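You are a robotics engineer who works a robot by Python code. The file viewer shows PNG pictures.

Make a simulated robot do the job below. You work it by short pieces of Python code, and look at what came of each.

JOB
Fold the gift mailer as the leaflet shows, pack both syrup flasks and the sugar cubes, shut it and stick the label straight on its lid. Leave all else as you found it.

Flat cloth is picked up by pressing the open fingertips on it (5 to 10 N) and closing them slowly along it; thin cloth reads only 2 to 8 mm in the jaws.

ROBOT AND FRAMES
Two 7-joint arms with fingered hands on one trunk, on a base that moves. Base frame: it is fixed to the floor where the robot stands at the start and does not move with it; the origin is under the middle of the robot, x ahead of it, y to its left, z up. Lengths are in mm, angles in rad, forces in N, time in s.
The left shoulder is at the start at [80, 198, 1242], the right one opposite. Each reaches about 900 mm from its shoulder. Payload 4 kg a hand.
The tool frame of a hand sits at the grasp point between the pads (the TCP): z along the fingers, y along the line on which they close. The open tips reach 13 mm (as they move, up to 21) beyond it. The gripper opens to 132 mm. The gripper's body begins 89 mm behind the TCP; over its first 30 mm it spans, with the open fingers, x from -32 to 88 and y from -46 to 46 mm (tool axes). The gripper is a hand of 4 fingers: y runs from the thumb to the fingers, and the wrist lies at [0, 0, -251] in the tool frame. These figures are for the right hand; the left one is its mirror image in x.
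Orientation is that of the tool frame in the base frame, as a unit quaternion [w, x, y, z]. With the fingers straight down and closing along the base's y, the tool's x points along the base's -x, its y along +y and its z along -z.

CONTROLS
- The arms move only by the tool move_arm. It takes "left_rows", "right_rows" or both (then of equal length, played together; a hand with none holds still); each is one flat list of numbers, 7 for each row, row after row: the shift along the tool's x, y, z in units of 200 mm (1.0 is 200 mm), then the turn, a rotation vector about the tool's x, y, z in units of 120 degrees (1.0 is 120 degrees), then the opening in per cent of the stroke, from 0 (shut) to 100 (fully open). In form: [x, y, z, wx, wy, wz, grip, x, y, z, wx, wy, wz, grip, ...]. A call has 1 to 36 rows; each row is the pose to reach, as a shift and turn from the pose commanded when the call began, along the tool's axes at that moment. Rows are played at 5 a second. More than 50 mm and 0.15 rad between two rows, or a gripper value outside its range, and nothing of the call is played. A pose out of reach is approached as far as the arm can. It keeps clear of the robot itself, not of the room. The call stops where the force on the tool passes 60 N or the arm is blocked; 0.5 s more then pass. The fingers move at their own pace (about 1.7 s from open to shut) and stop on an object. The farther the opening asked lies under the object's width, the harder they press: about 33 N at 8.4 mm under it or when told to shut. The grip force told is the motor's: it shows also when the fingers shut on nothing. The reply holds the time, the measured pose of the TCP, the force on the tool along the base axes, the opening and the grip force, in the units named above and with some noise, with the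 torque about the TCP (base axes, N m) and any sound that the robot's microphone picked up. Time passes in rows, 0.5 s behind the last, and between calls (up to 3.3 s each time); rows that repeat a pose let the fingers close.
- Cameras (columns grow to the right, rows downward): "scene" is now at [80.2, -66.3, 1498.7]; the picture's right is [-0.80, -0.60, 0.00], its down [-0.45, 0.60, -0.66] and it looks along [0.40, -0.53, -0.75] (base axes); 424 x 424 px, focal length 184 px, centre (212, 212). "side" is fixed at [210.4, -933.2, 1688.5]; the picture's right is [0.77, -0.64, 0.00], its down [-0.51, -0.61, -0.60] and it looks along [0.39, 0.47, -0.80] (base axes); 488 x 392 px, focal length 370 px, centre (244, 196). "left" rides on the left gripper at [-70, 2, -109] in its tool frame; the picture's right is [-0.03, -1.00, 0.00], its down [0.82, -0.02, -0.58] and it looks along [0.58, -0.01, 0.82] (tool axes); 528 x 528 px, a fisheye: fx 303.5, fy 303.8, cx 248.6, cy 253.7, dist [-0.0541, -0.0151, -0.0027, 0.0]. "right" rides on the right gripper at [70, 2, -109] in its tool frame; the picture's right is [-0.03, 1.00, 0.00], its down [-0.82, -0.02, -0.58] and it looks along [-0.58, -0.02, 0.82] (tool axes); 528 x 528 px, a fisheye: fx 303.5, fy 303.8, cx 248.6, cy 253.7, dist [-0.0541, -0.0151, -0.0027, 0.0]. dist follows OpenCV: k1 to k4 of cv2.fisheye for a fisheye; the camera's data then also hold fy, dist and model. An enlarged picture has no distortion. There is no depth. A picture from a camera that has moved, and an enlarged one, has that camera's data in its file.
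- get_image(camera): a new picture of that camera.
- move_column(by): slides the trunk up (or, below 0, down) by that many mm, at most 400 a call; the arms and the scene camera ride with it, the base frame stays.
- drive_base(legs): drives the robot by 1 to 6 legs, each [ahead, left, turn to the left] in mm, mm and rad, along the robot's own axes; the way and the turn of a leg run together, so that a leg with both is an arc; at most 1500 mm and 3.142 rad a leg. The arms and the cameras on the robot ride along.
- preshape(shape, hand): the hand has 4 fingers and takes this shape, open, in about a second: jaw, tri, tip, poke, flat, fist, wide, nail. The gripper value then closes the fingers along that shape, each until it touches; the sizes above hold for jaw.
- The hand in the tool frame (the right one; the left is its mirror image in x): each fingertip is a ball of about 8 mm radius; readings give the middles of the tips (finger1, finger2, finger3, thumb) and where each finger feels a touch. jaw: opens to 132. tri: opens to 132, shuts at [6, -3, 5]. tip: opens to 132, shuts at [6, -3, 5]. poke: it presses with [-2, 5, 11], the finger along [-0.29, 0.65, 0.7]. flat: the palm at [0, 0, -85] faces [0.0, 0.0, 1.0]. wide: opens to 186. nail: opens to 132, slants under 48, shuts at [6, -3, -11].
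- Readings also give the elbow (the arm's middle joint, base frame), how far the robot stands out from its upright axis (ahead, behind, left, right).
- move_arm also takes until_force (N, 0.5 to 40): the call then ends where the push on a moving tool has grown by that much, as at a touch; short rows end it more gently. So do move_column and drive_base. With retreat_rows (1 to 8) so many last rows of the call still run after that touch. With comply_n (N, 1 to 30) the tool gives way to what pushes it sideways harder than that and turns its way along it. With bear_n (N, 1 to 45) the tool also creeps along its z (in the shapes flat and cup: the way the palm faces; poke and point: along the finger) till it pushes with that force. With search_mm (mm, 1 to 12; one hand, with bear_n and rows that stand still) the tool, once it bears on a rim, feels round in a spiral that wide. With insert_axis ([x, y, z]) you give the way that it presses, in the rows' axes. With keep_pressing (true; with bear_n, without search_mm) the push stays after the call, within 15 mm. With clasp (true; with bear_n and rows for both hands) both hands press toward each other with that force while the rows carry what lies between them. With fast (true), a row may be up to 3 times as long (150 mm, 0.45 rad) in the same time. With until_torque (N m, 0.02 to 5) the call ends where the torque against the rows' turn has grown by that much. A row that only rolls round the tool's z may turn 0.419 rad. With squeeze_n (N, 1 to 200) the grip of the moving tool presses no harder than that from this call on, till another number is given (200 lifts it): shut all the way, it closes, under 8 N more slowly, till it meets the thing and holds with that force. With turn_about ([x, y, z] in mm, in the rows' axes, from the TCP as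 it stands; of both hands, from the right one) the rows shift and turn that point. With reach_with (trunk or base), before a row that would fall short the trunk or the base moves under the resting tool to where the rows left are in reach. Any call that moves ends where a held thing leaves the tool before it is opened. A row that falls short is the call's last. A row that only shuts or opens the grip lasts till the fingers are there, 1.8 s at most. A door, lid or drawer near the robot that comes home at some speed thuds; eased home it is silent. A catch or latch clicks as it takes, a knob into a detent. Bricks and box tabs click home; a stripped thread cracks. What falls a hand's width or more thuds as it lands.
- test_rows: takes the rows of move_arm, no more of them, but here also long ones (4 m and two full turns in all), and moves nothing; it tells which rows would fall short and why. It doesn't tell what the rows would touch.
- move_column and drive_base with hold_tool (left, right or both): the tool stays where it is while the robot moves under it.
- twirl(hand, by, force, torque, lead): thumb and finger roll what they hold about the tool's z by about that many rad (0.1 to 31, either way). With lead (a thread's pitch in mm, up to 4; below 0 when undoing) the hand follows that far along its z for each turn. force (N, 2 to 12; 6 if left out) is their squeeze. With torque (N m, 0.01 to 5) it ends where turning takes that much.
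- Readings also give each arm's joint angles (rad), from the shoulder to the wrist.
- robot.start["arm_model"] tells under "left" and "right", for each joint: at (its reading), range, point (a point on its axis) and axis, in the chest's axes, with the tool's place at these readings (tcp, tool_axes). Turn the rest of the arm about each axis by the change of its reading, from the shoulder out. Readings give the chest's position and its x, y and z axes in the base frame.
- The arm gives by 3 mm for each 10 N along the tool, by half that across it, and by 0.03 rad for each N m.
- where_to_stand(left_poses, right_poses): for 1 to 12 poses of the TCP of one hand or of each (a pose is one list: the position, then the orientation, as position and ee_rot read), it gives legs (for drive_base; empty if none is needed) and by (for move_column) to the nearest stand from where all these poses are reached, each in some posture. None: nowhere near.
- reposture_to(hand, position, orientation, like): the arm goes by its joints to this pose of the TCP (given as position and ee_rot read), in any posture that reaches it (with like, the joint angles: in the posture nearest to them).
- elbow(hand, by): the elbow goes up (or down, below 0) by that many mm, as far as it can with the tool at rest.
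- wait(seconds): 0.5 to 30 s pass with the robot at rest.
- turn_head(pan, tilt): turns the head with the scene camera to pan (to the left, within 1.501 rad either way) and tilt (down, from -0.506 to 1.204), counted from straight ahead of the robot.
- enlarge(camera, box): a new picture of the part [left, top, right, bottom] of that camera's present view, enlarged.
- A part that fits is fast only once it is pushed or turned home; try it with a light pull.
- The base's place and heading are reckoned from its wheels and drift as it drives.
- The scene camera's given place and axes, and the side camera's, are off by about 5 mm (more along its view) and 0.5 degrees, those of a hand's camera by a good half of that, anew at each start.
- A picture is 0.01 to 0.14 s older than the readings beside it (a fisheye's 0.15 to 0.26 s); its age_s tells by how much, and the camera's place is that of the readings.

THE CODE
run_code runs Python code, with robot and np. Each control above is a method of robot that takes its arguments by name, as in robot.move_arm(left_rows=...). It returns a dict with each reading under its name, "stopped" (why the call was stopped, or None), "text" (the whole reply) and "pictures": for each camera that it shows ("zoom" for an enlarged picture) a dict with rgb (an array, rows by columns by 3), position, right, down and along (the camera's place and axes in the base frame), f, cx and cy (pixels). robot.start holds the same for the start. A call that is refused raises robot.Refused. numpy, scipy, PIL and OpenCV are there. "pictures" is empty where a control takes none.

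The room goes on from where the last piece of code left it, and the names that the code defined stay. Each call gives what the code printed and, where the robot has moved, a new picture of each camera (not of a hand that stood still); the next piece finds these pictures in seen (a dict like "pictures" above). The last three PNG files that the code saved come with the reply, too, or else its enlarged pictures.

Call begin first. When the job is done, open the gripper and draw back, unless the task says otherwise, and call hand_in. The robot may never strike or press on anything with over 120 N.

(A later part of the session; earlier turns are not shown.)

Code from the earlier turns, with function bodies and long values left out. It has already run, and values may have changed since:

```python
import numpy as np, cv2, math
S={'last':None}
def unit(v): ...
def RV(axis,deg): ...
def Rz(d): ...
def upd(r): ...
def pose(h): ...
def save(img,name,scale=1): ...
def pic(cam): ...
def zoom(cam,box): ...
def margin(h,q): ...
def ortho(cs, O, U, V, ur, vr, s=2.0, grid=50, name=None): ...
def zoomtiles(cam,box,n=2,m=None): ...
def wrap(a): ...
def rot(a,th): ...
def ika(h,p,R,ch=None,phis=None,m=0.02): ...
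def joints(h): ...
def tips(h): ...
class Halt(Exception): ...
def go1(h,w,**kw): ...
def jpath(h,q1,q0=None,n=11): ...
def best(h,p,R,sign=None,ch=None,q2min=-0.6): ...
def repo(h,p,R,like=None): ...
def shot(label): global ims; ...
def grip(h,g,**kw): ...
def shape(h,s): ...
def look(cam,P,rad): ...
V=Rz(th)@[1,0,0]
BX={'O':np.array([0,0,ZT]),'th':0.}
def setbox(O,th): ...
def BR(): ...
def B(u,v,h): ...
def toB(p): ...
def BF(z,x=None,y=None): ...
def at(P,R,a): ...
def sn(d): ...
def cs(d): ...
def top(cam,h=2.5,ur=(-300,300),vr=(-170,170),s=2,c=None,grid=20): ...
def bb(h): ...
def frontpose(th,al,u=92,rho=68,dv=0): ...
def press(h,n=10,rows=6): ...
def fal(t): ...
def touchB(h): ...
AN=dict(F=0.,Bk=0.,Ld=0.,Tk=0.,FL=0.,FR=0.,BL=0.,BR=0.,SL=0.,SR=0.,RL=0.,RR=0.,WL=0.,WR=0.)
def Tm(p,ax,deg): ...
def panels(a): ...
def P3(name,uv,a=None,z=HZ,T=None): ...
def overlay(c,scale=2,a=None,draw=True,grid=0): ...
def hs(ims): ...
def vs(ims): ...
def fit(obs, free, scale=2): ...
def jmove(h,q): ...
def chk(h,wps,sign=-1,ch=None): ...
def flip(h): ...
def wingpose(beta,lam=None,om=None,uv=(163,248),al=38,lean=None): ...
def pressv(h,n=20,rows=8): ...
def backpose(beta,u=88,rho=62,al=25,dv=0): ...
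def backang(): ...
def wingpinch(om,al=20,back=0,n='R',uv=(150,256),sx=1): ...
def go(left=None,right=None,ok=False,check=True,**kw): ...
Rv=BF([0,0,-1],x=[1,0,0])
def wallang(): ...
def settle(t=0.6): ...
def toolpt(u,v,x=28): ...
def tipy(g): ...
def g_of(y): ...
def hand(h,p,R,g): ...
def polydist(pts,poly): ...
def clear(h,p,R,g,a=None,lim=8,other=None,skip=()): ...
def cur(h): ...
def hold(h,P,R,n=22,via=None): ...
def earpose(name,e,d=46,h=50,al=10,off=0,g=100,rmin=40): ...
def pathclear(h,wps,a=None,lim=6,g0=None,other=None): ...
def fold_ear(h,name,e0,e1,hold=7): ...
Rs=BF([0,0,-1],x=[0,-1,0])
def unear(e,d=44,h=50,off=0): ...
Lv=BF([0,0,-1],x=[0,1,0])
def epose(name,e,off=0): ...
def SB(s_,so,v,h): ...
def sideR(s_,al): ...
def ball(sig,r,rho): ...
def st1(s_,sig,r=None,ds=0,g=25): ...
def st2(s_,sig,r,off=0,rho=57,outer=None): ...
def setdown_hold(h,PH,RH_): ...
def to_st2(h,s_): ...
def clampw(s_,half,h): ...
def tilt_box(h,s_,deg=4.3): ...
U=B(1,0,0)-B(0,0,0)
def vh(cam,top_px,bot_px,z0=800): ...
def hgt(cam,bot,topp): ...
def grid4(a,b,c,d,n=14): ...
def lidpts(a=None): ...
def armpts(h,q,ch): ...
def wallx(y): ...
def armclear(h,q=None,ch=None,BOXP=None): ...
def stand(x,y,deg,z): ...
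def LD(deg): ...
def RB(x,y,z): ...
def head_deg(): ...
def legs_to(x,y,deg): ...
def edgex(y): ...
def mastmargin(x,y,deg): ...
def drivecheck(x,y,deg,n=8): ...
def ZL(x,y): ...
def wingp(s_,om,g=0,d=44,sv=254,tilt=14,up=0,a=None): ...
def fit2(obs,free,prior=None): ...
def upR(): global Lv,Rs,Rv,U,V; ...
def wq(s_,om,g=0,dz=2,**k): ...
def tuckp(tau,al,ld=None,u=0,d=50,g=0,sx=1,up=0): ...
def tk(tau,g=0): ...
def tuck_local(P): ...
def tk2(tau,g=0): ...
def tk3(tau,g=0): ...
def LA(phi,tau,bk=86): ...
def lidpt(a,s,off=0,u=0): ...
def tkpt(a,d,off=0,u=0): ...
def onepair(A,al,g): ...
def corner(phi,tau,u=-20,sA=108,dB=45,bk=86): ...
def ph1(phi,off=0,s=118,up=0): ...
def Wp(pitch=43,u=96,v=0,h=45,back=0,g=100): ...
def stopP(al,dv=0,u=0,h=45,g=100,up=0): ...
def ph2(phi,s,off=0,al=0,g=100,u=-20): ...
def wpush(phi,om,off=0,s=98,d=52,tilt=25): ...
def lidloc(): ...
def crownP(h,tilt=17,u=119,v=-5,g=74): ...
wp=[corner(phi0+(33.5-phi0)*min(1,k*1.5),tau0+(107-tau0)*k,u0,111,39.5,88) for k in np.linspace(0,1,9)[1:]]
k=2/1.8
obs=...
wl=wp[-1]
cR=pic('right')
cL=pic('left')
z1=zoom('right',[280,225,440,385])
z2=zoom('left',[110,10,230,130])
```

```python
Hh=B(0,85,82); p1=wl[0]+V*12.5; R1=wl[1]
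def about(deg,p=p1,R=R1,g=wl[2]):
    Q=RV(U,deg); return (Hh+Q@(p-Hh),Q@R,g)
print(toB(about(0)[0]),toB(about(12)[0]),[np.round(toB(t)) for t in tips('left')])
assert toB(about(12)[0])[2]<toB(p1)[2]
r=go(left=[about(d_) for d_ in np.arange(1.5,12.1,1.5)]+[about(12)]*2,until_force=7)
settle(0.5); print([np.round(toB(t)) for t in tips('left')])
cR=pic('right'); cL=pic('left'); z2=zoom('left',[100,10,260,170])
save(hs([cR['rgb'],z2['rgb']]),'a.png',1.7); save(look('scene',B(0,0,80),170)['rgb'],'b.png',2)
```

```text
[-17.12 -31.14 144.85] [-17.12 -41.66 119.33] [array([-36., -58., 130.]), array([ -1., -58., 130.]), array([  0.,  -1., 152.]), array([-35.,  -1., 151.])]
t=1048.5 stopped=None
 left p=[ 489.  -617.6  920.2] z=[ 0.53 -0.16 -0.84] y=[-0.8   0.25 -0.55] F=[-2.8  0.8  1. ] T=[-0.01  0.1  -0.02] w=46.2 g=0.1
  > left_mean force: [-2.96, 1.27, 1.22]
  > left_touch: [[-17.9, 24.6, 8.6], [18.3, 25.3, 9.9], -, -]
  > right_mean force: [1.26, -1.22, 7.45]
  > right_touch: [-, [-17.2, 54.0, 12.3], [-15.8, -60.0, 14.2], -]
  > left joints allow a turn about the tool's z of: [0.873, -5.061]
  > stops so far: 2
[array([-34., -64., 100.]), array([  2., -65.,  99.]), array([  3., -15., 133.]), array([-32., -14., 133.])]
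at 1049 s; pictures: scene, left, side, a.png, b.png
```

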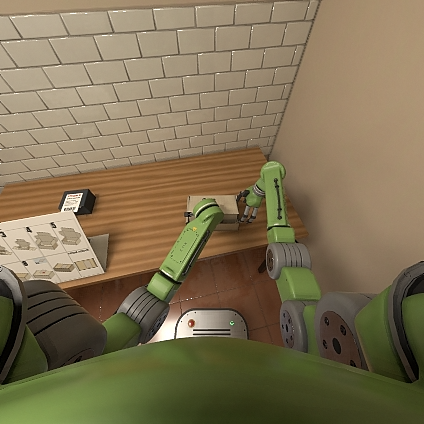

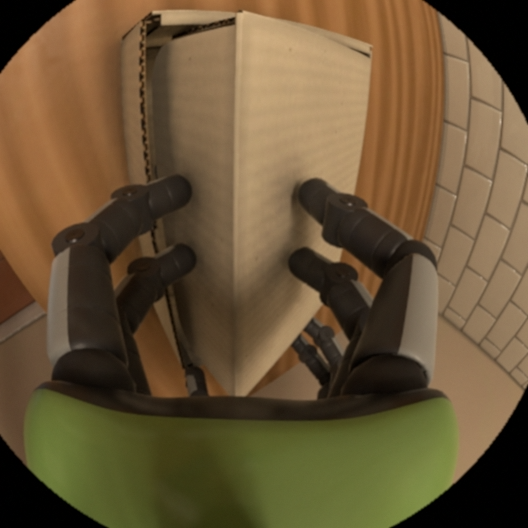

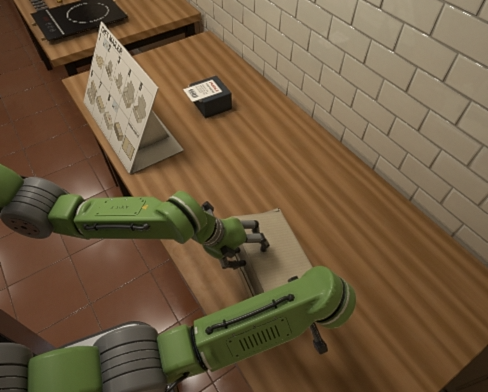

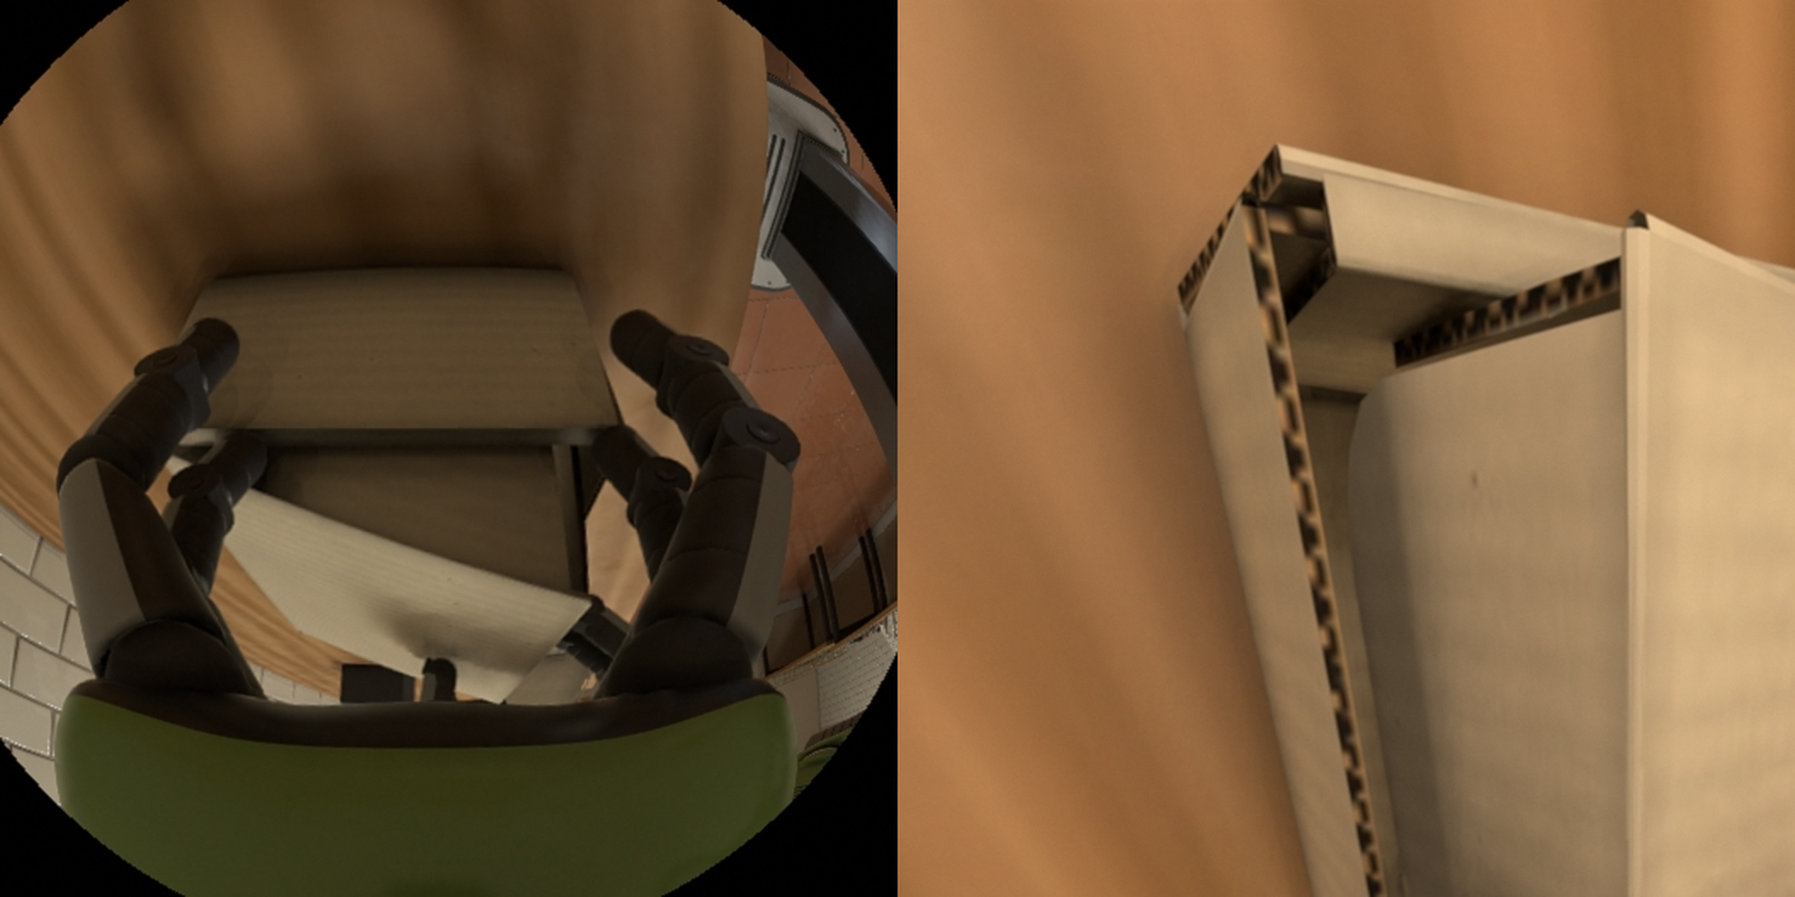

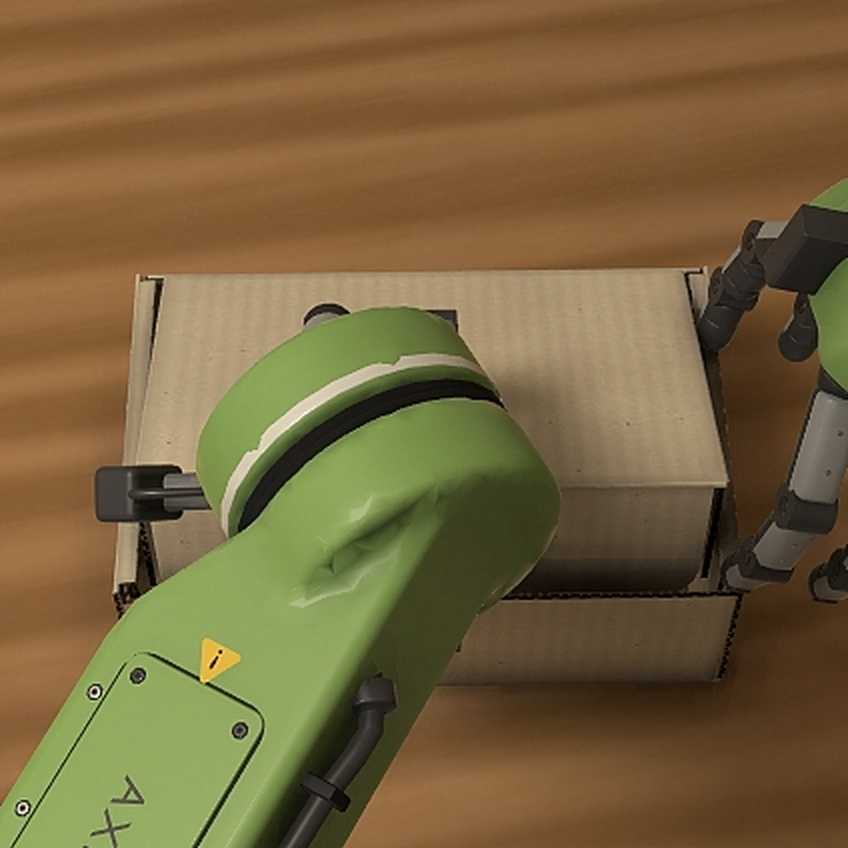

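```python
A1=np.mean(tips('left')[2:],axis=0); al1=np.degrees(np.arcsin(pose('left')[1][:,2]@V)); print(toB(A1),al1)
wp=[]
for k in np.linspace(0,1,9)[1:]:
    wp.append(onepair(A1-np.array([0,0,5])*min(1,2*k),al1+(0-al1)*k,35+(62-35)*k))
r=go(left=wp); print([np.round(toB(t)) for t in tips('left')])
A2=A1-[0,0,5]
def A_at(deg): return Hh+RV(U,deg)@(A2-Hh)
print([np.round(toB(A_at(d_)),1) for d_ in (0,10,15,18,20)])
r=go(left=[onepair(A_at(d_),0,62) for d_ in np.arange(1.5,15.1,1.5)],until_force=8)
settle(0.5); print([np.round(toB(t),1) for t in tips('left')],S['last']['left_mean force'])
cR=pic('right'); save(cR['rgb'],'a.png',1.7); save(look('scene',B(0,0,80),170)['rgb'],'b.png',2)
```

```text
[-14.53 -14.35 132.57] 33.36097902186012
t=1051.3 stopped=None
 left p=[ 471.7 -611.4  932.1] z=[ 0. -0. -1.] y=[-0.96  0.29 -0.  ] F=[ 0.6 -0.2  1.1] T=[-0.06 -0.12  0.07] w=82.5 g=0.1
  > left_touch: [-, -, [16.0, -51.8, 14.5], [-19.1, -48.3, 11.4]]
  > right_touch: [-, [-17.5, 53.4, 11.7], [-15.5, -59.7, 13.3], -]
  > left joints allow a turn about the tool's z of: [1.571, -5.061]
  > stops so far: 2
[array([ -34., -109.,  127.]), array([   1., -110.,  127.]), array([  2., -10., 127.]), array([-34., -11., 127.])]
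[array([-14.5, -14.3, 127.6]), array([-14.5, -20.8, 109.6]), array([-14.5, -22.8, 100.3]), array([-14.5, -23.6,  94.6]), array([-14.5, -23.9,  90.8])]
t=1053.8 stopped=None
 left p=[ 458.3 -610.8  904. ] z=[ 0. -0. -1.] y=[-0.96  0.28 -0.  ] F=[ 0.4 -0.1  2.7] T=[ 0.   -0.06  0.02] w=80.6 g=0.0
  > left_touch: [-, -, [16.7, -51.1, 14.2], -]
  > right_touch: [-, [-17.8, 59.1, 12.6], [-16.7, -59.8, 14.1], -]
  > left joints allow a turn about the tool's z of: [1.222, -5.061]
  > stops so far: 2
[array([ -30.6, -122.4,   98.3]), array([   4.5, -123.2,   99. ]), array([  4.7, -25.9,  98.1]), array([-30.7, -25.4,  98.9])] [0.96, 0.65, 1.55]
at 1054 s; pictures: scene, left, side, a.png, b.png
```

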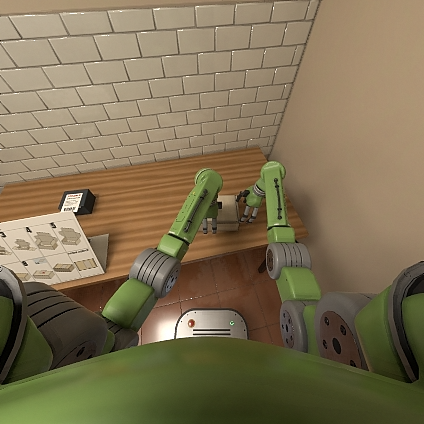

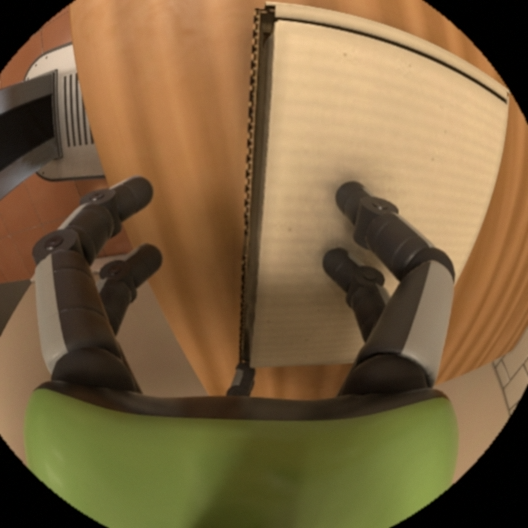

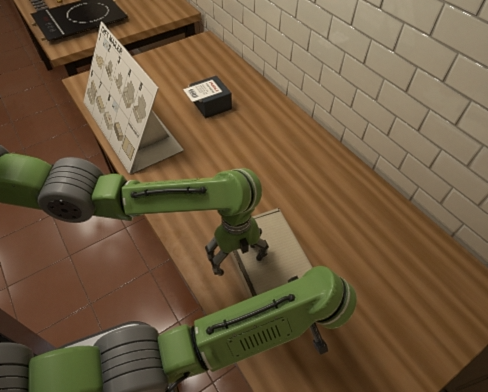

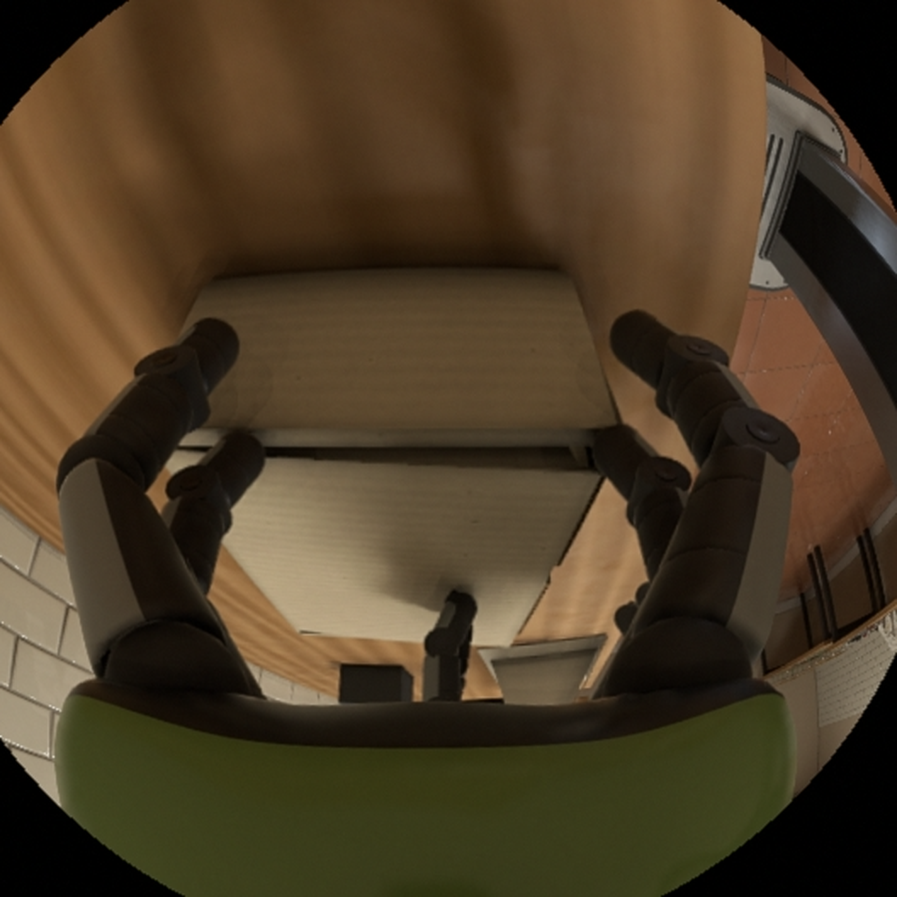

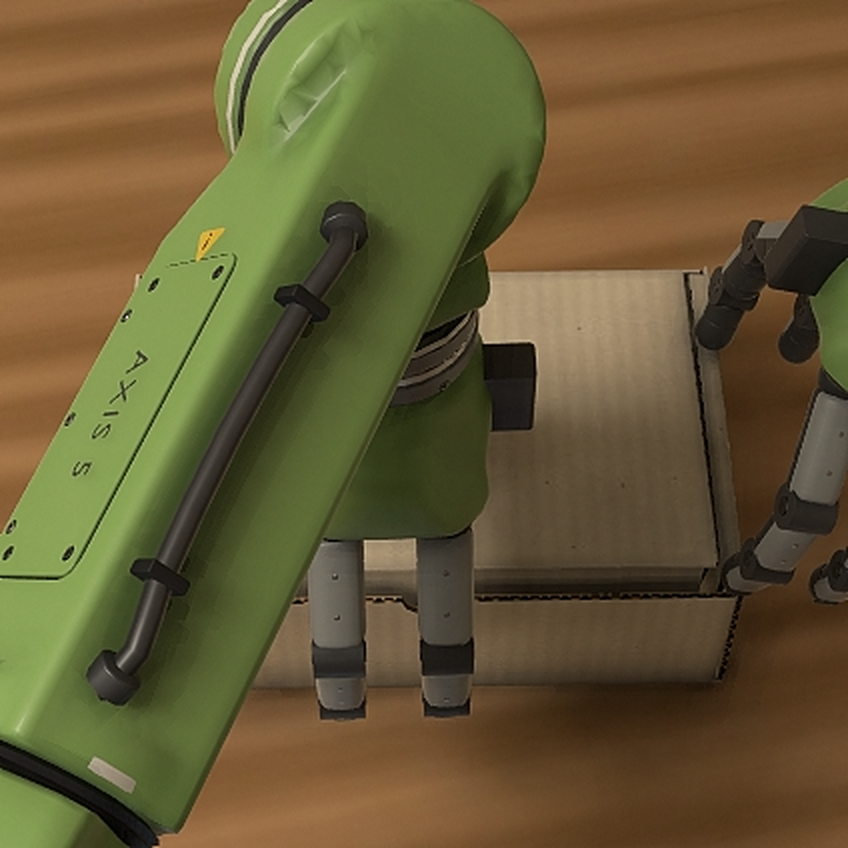

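```python
A3=A_at(15)
r=go(left=[onepair(A3-[0,0,dz],0,62) for dz in np.arange(1.5,19,1.5)],until_force=5)
settle(0.5); print([np.round(toB(t),1) for t in tips('left')],S['last']['left_mean force'])
save(hs([pic('right')['rgb'],pic('left')['rgb']]),'a.png',1.7); save(look('scene',B(0,0,80),170)['rgb'],'b.png',2)
```

```text
t=1057.0 stopped=stopped in row 11 (left hand): the force on the tool changed by as much as was asked; the commanded pose now lies on the row's line, as far along as the tool got
 left p=[ 464.9 -609.2  895.6] z=[ 0. -0. -1.] y=[-0.96  0.29 -0.  ] F=[0.3 0.2 0.9] T=[-0.07 -0.06 -0.03] w=81.4 g=0.0
  > left_touch: [-, -, [19.2, -51.0, 15.3], -]
  > right_touch: [-, [-17.2, 55.3, 11.5], [-15.9, -59.4, 13.9], -]
  > left joints allow a turn about the tool's z of: [1.222, -5.061]
  > stops so far: 2
  > stopped in row 11 (left hand): the force on the tool changed by as much as was asked; the commanded pose now lies on the row's line, as far along as the tool got
[array([ -34.4, -116.9,   90.1]), array([   0.8, -117.7,   90.6]), array([  2.1, -19.6,  91.4]), array([-34.4, -19.4,  90.7])] [-0.77, -0.58, 1.62]
at 1058 s; pictures: scene, left, side, a.png, b.png
```

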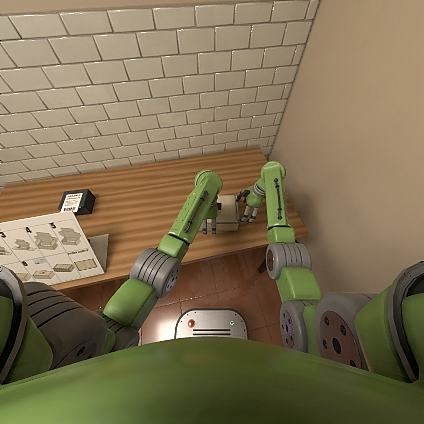

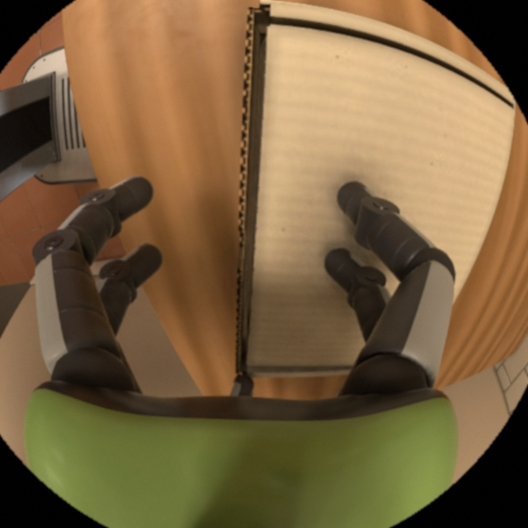

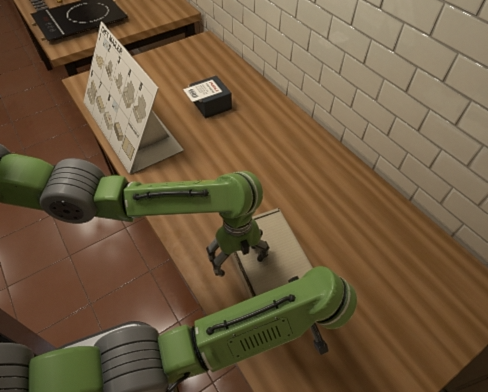

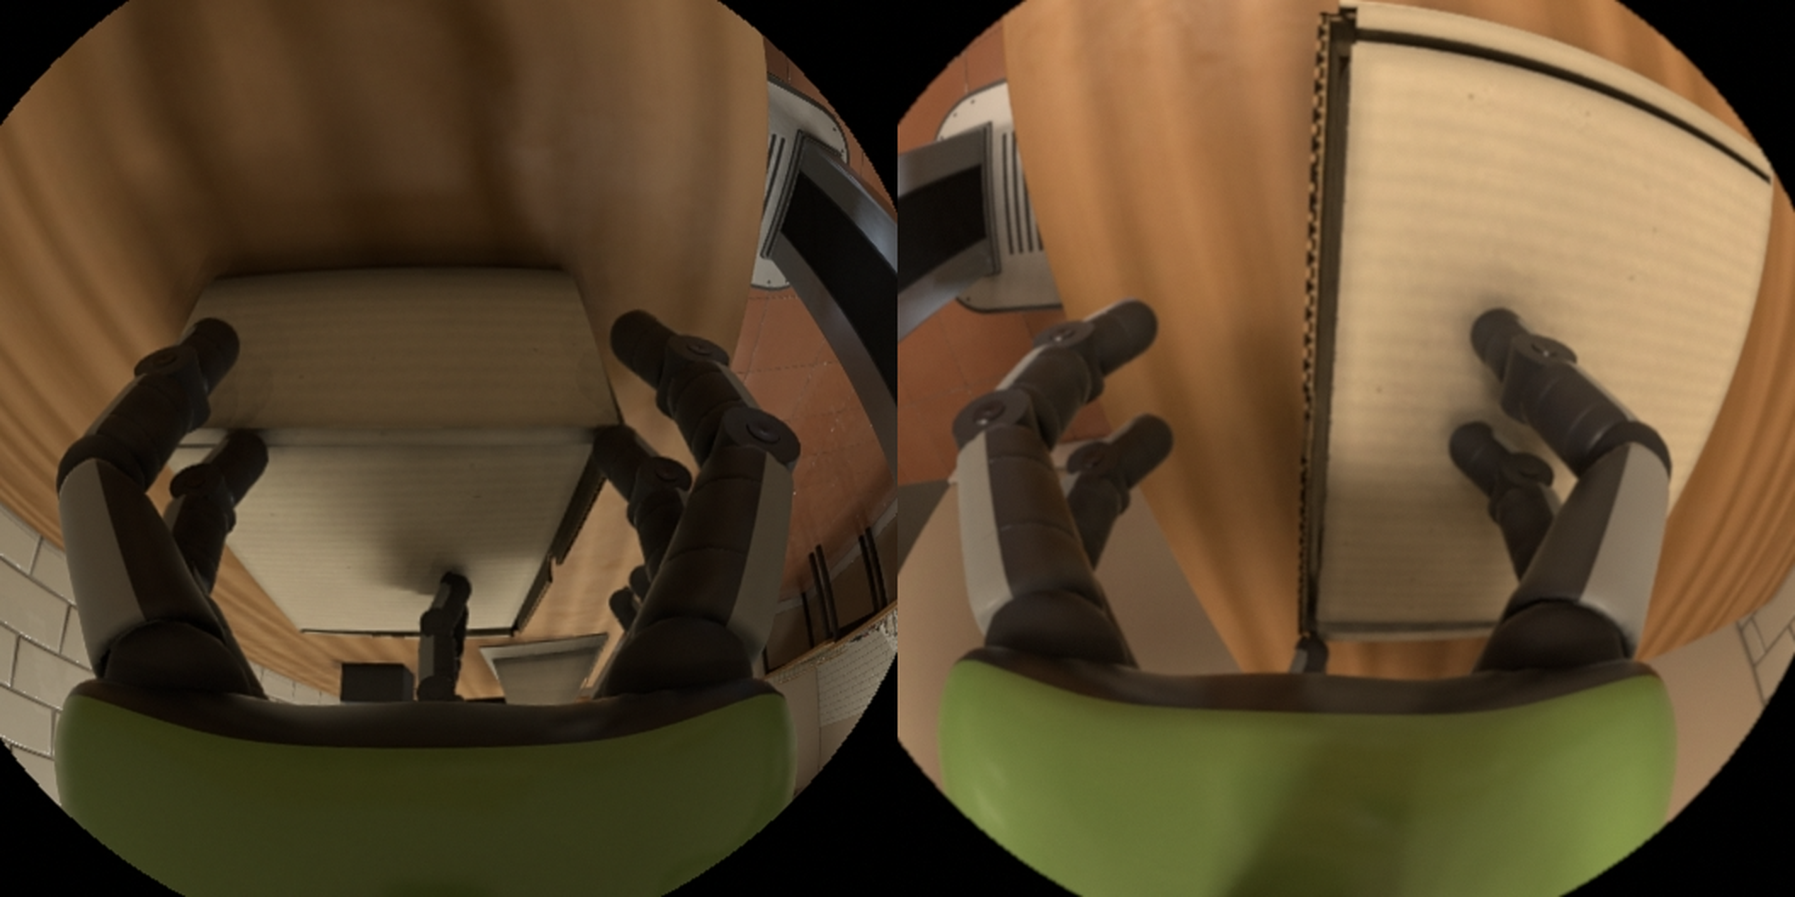

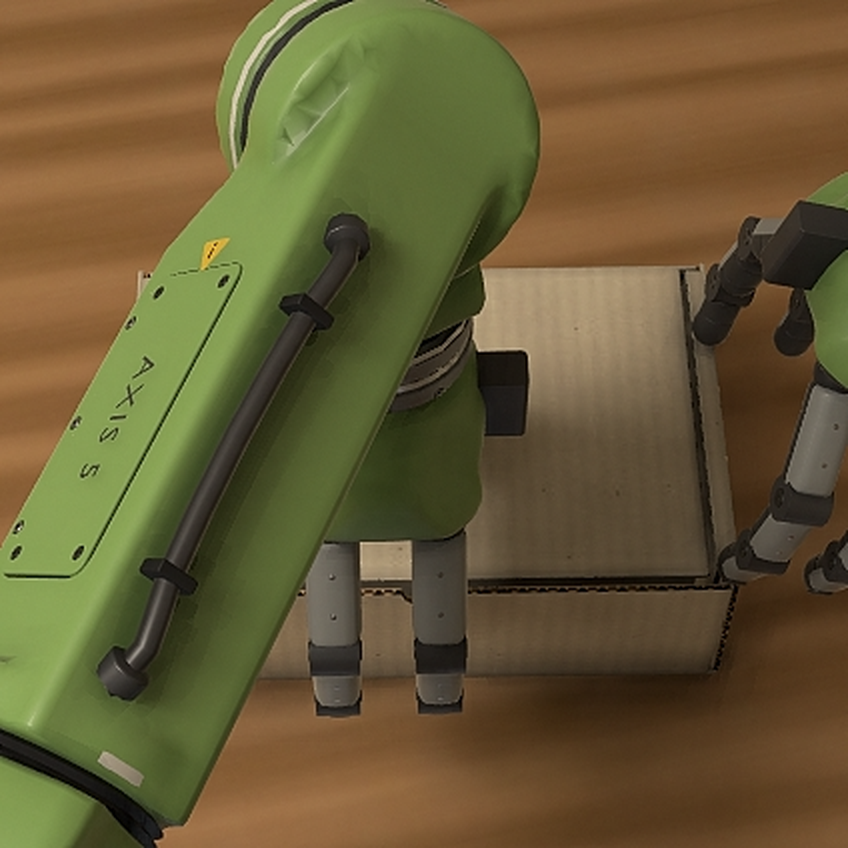

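```python
p,R=pose('left')
go(left=[(p-[0,0,1.5],R,62),(p-[0,0,2],R,62),(p-[0,0,2]-V*2,R,62),(p-[0,0,2]-V*4,R,62),(p-[0,0,2]-V*4,R,62),(p-[0,0,2]-V*4,R,62)])
r=robot.wait(seconds=25); upd(r); print(r['left_mean force'],r['right_mean force'])
p,R=pose('left')
go(left=[(p+[0,0,3],R,62),(p+[0,0,8],R,62),(p+[0,0,20],R,62),(p+[0,0,60],R,62),(B(-140,0,190),Rv,100)],quiet=True,step=15)
pr,Rr=pose('right')
go(right=[(pr+[0,0,4],Rr,74),(pr+[0,0,15]+U*5,Rr,74),(pr+[0,0,30]+U*50,Rr,100)],quiet=True,step=15)
settle(3)
AN.update(Bk=88,Ld=92,Tk=90)
cR=pic('right'); cL=pic('left'); save(hs([overlay(cR,1.7),overlay(cL,1.7)]),'a.png'); save(look('scene',B(0,0,60),170)['rgb'],'b.png',2)
```

```text
t=1059.2 stopped=None
 left p=[ 460.1 -609.1  895.5] z=[ 0.01 -0.   -1.  ] y=[-0.96  0.28 -0.01] F=[ 2.1 -1.2  3.5] T=[-0.14 -0.21  0.02] w=82.7 g=0.1
  > left_mean force: [0.86, -0.94, 3.92]
  > left_touch: [-, -, [18.2, -54.1, 14.1], -]
  > right_mean force: [-0.87, -0.26, 2.98]
  > right_touch: [-, -, [-15.9, -60.7, 13.5], -]
  > left joints allow a turn about the tool's z of: [1.222, -5.061]
  > stops so far: 2
[-0.46, 0.0, 4.81] [-0.73, -0.49, 2.47]
at 1093 s; pictures: scene, right, left, side, a.png, b.png
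```

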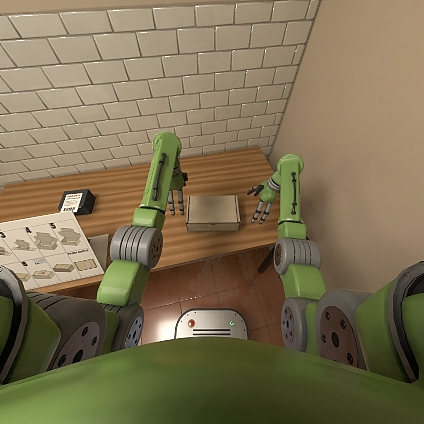

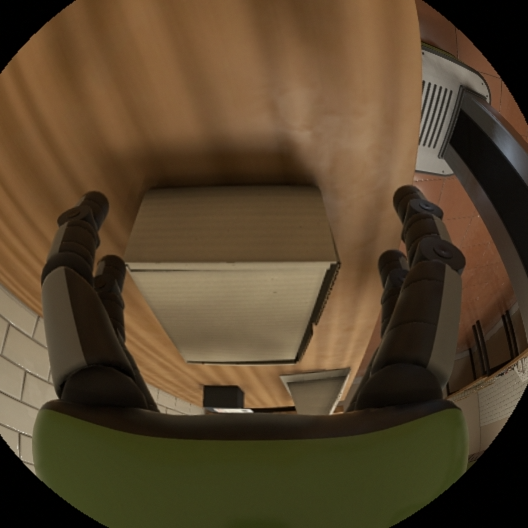

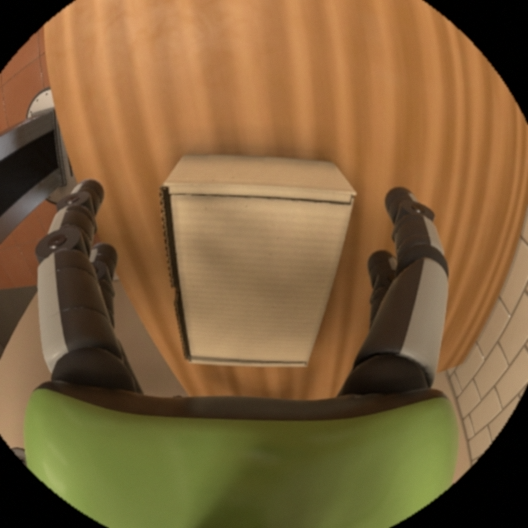

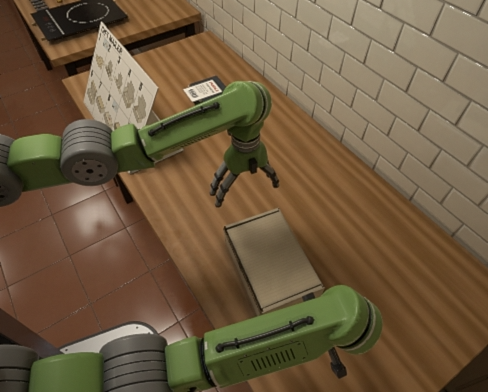

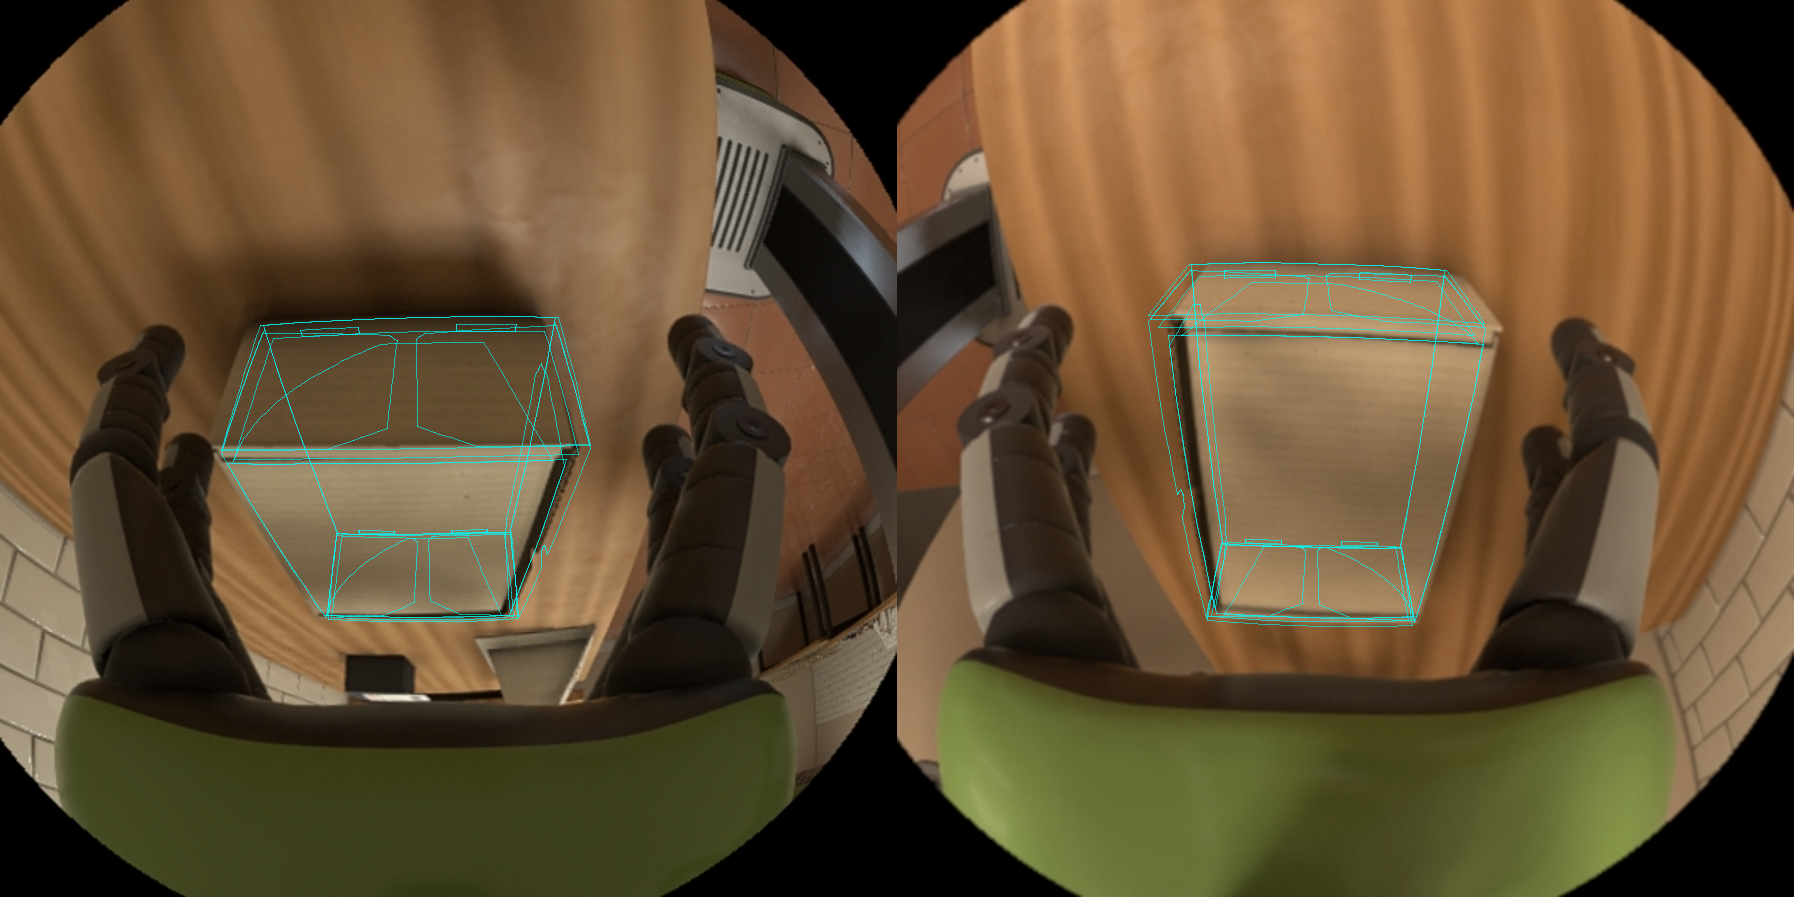

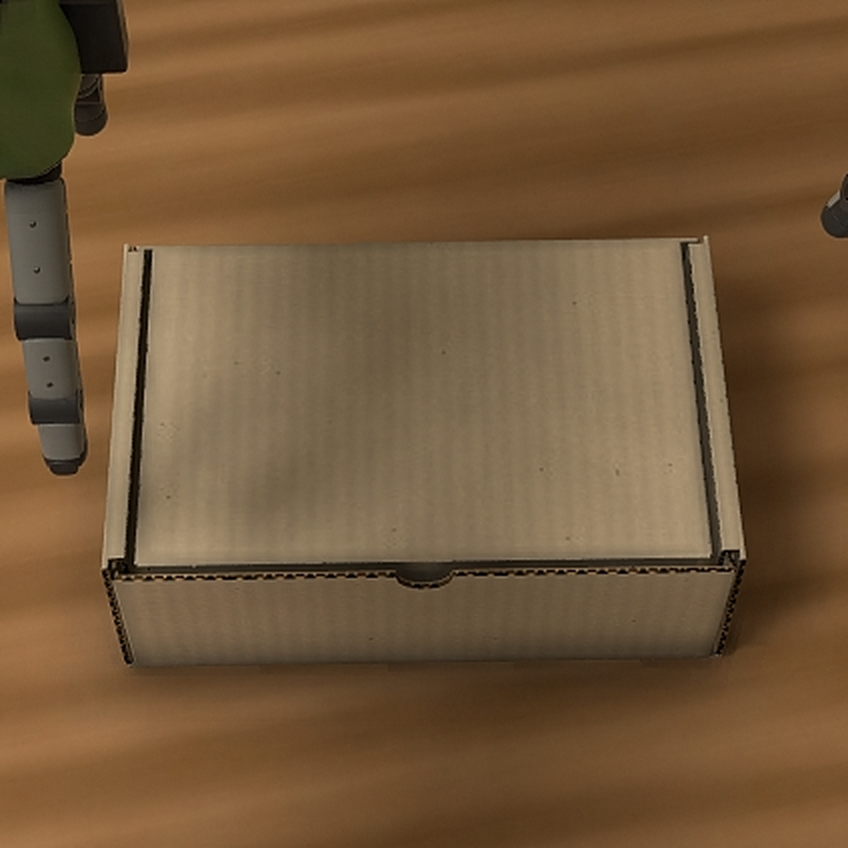

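```python
setbox(B(0,6,0),BX['th']); upR(); AN.update(Bk=88,Ld=93,Tk=90,F=89); S['boxp']=lidpts()
LH=-10.4; LE=np.array([730.5,-2.2,872.])
def labR(hd,pitch,roll):
    e=np.array([cs(hd),sn(hd),0]); l=np.array([-sn(hd),cs(hd),0]); 
    R=np.column_stack([-e,[0,0,1.],l])
    return RV(e,-pitch)@RV(l,roll)@R      # pitch: fingers point down; roll: far end of label goes down
def labP(P,hd,pitch,roll,g,back=0):
    R=labR(hd,pitch,roll); return (P+R[:,0]*18-R[:,2]*(5+back),R,g)
print(labR(0,12,0).round(2),labR(0,0,30).round(2))
eL=np.array([cs(LH),sn(LH),0]); Pn=LE+eL*11
for st in ((200,-200,0,1280),(250,-200,0,1300),(250,-150,0,1300),(250,-150,-15,1300),(280,-150,10,1320),(200,-150,0,1250)):
    ch=stand(*st); out=[]
    for w in (labP(Pn,LH,12,0,30,90),labP(Pn,LH,12,0,0),labP(Pn+[14,0,60],LH,3,30,0)):
        q=best('right',w[0],w[1],sign=-1,ch=ch)
        out.append(None if q is None else (np.round(q,1).tolist(),armclear('right',q,ch)['leaf'],armclear('right',q,ch)['box'],int((armpts('right',q,ch)[:,2]-armpts('right',q,ch)[:,3]).min()-800)))
    print(st,int(mastmargin(*st[:3]))); [print('    ',o) for o in out]
```

```text
[[-1.    0.    0.  ]
 [ 0.    0.21  0.98]
 [ 0.    0.98 -0.21]] [[-0.87  0.5   0.  ]
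 [ 0.    0.    1.  ]
 [ 0.5   0.87  0.  ]]
(200, -200, 0, 1280) 229
     ([-0.2, -0.1, 0.4, 1.2, 1.8, -1.5, -1.0], (27, 7), (81, 3), 59)
     ([-0.4, 0.0, 0.6, 0.9, 1.7, -1.2, -1.2], (2, 7), (124, 3), 40)
     ([-0.3, 0.2, 0.3, 1.2, 1.8, -1.2, -0.6], (41, 7), (120, 3), 74)
(250, -200, 0, 1300) 179
     ([-0.2, -0.3, 0.6, 1.2, 1.8, -1.4, -1.1], (27, 7), (82, 3), 59)
     ([-0.4, -0.1, 0.5, 1.1, 1.7, -1.1, -1.2], (2, 7), (115, 3), 40)
     ([-0.4, -0.1, 0.6, 1.1, 1.9, -1.2, -0.7], (41, 7), (119, 3), 89)
(250, -150, 0, 1300) 183
     ([-0.0, -0.3, 0.6, 1.2, 1.8, -1.6, -1.1], (27, 7), (110, 3), 59)
     ([-0.3, -0.2, 0.6, 1.1, 1.8, -1.3, -1.2], (2, 7), (141, 3), 40)
     ([-0.3, -0.0, 0.3, 1.3, 1.9, -1.3, -0.6], (41, 7), (139, 3), 75)
(250, -150, -15, 1300) 173
     ([-0.3, -0.1, 0.4, 1.2, 1.8, -1.6, -1.1], (27, 7), (104, 3), 59)
     ([-0.5, 0.1, 0.3, 1.1, 1.8, -1.3, -1.2], (2, 7), (142, 3), 40)
     ([-0.5, 0.1, 0.4, 1.1, 1.9, -1.3, -0.7], (41, 7), (144, 3), 89)
(280, -150, 10, 1320) 128
     ([0.2, -0.3, 0.2, 1.6, 1.9, -1.7, -1.1], (27, 7), (120, 3), 59)
     ([-0.1, -0.3, 0.3, 1.4, 1.8, -1.3, -1.2], (2, 7), (140, 3), 40)
     ([-0.1, -0.3, 0.5, 1.4, 1.9, -1.3, -0.7], (41, 7), (145, 3), 89)
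(200, -150, 0, 1250) 233
     ([-0.0, -0.2, 0.6, 1.2, 1.8, -1.7, -0.9], (27, 7), (102, 3), 50)
     ([-0.2, -0.0, 0.5, 1.1, 1.7, -1.4, -1.0], (2, 7), (139, 3), 40)
     ([-0.2, 0.0, 0.5, 1.1, 1.9, -1.4, -0.5], (41, 7), (140, 3), 60)
at 1093 s; pictures: none, as the robot has not moved
```

```python
pr,Rr=pose('right')
go(right=[(B(200,-20,200),Rz(-45)@Rv,40),(B(200,-30,205),Rs,40)],left=[(B(-190,-30,200),Rz(45)@Rv,40),(B(-200,-40,200),Lv,40)],quiet=True)
r=robot.drive_base(legs=[[-120,0,0]]); upd(r)
hd=head_deg()
go(left=[(RB(430,380,990),LD(hd+25),40),(RB(270,520,990),LD(hd+55),40),(RB(70,570,990),LD(hd+85),40)],quiet=True)
print(armclear('left'),joints('left'),armclear('right'))
drivecheck(60,-170,0,4)
```

```text
{'leaf': (370, 6), 'box': (528, 2), 'wall': (922, 4), 'rwall': 729} [ 1.59 -0.53  1.65  0.9   1.19 -2.74 -0.5 ] {'leaf': (639, 6), 'box': (198, 6), 'wall': (619, 4), 'rwall': 298}
0.0 mast 516 L (370, 6) (528, 2) 922 R 639 (199, 6) 298
0.25 mast 487 L (373, 6) (521, 1) 924 R 522 (180, 6) 399
0.5 mast 457 L (376, 6) (524, 1) 920 R 406 (179, 6) 502
0.75 mast 423 L (367, 2) (539, 1) 895 R 294 (182, 6) 607
1.0 mast 371 L (352, 2) (563, 1) 866 R 193 (229, 6) 698
at 1103 s; pictures: scene, right, left, side
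```

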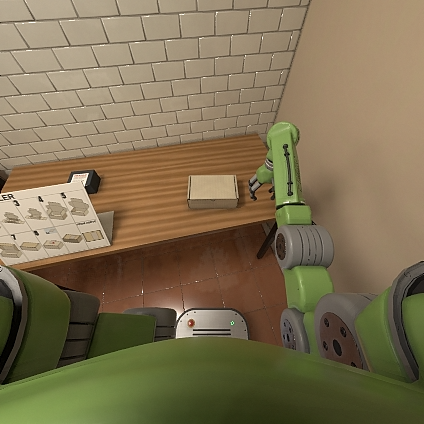

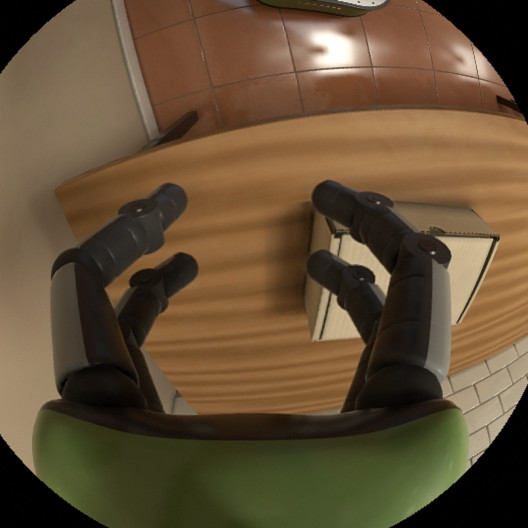

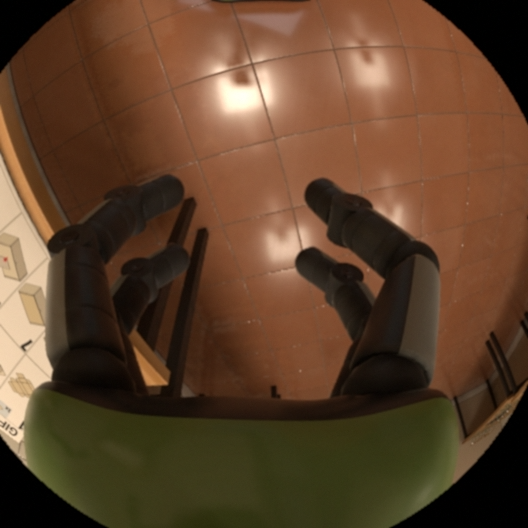

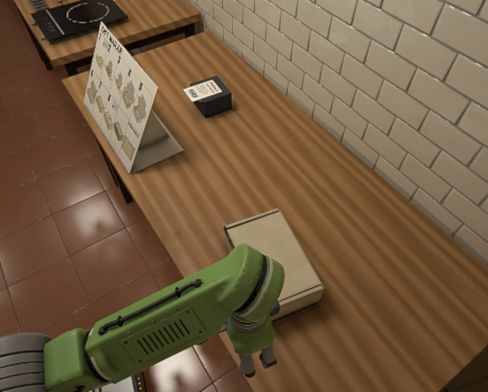

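```python
a_,l_,t_=legs_to(20,-170,0)
r=robot.drive_base(legs=[[0,0,t_]]); upd(r)
a_,l_,t_=legs_to(20,-170,0)
r=robot.drive_base(legs=[[a_,l_,0]]); upd(r); print(r['stopped'], r['robot x, y, heading'],pose('right')[0],pose('left')[0])
r=robot.turn_head(pan=0.35,tilt=0.85); upd(r); settle(0.5)
bl=np.array([454.5,291.6,806.6]); br=np.array([418.9,-124.8,809.1]); tr=np.array([567.7,-134.4,1062.1])
eu=unit(br-bl); ev=unit(tr-br); ev=unit(ev-eu*(ev@eu))
zs=[look('scene',bl+eu*uu+ev*70,75) for uu in (210,295,375)]
im=ortho(zs,bl,eu,ev,(160,425),(0,145),6,1000); im.save('a.png')
```

```text
None [20.5, -168.7, -0.0] [ 576.7 -373.9 1004.9] [ 94.7 403.1 986.7]
at 1109 s; pictures: scene, right, left, side, a.png
```

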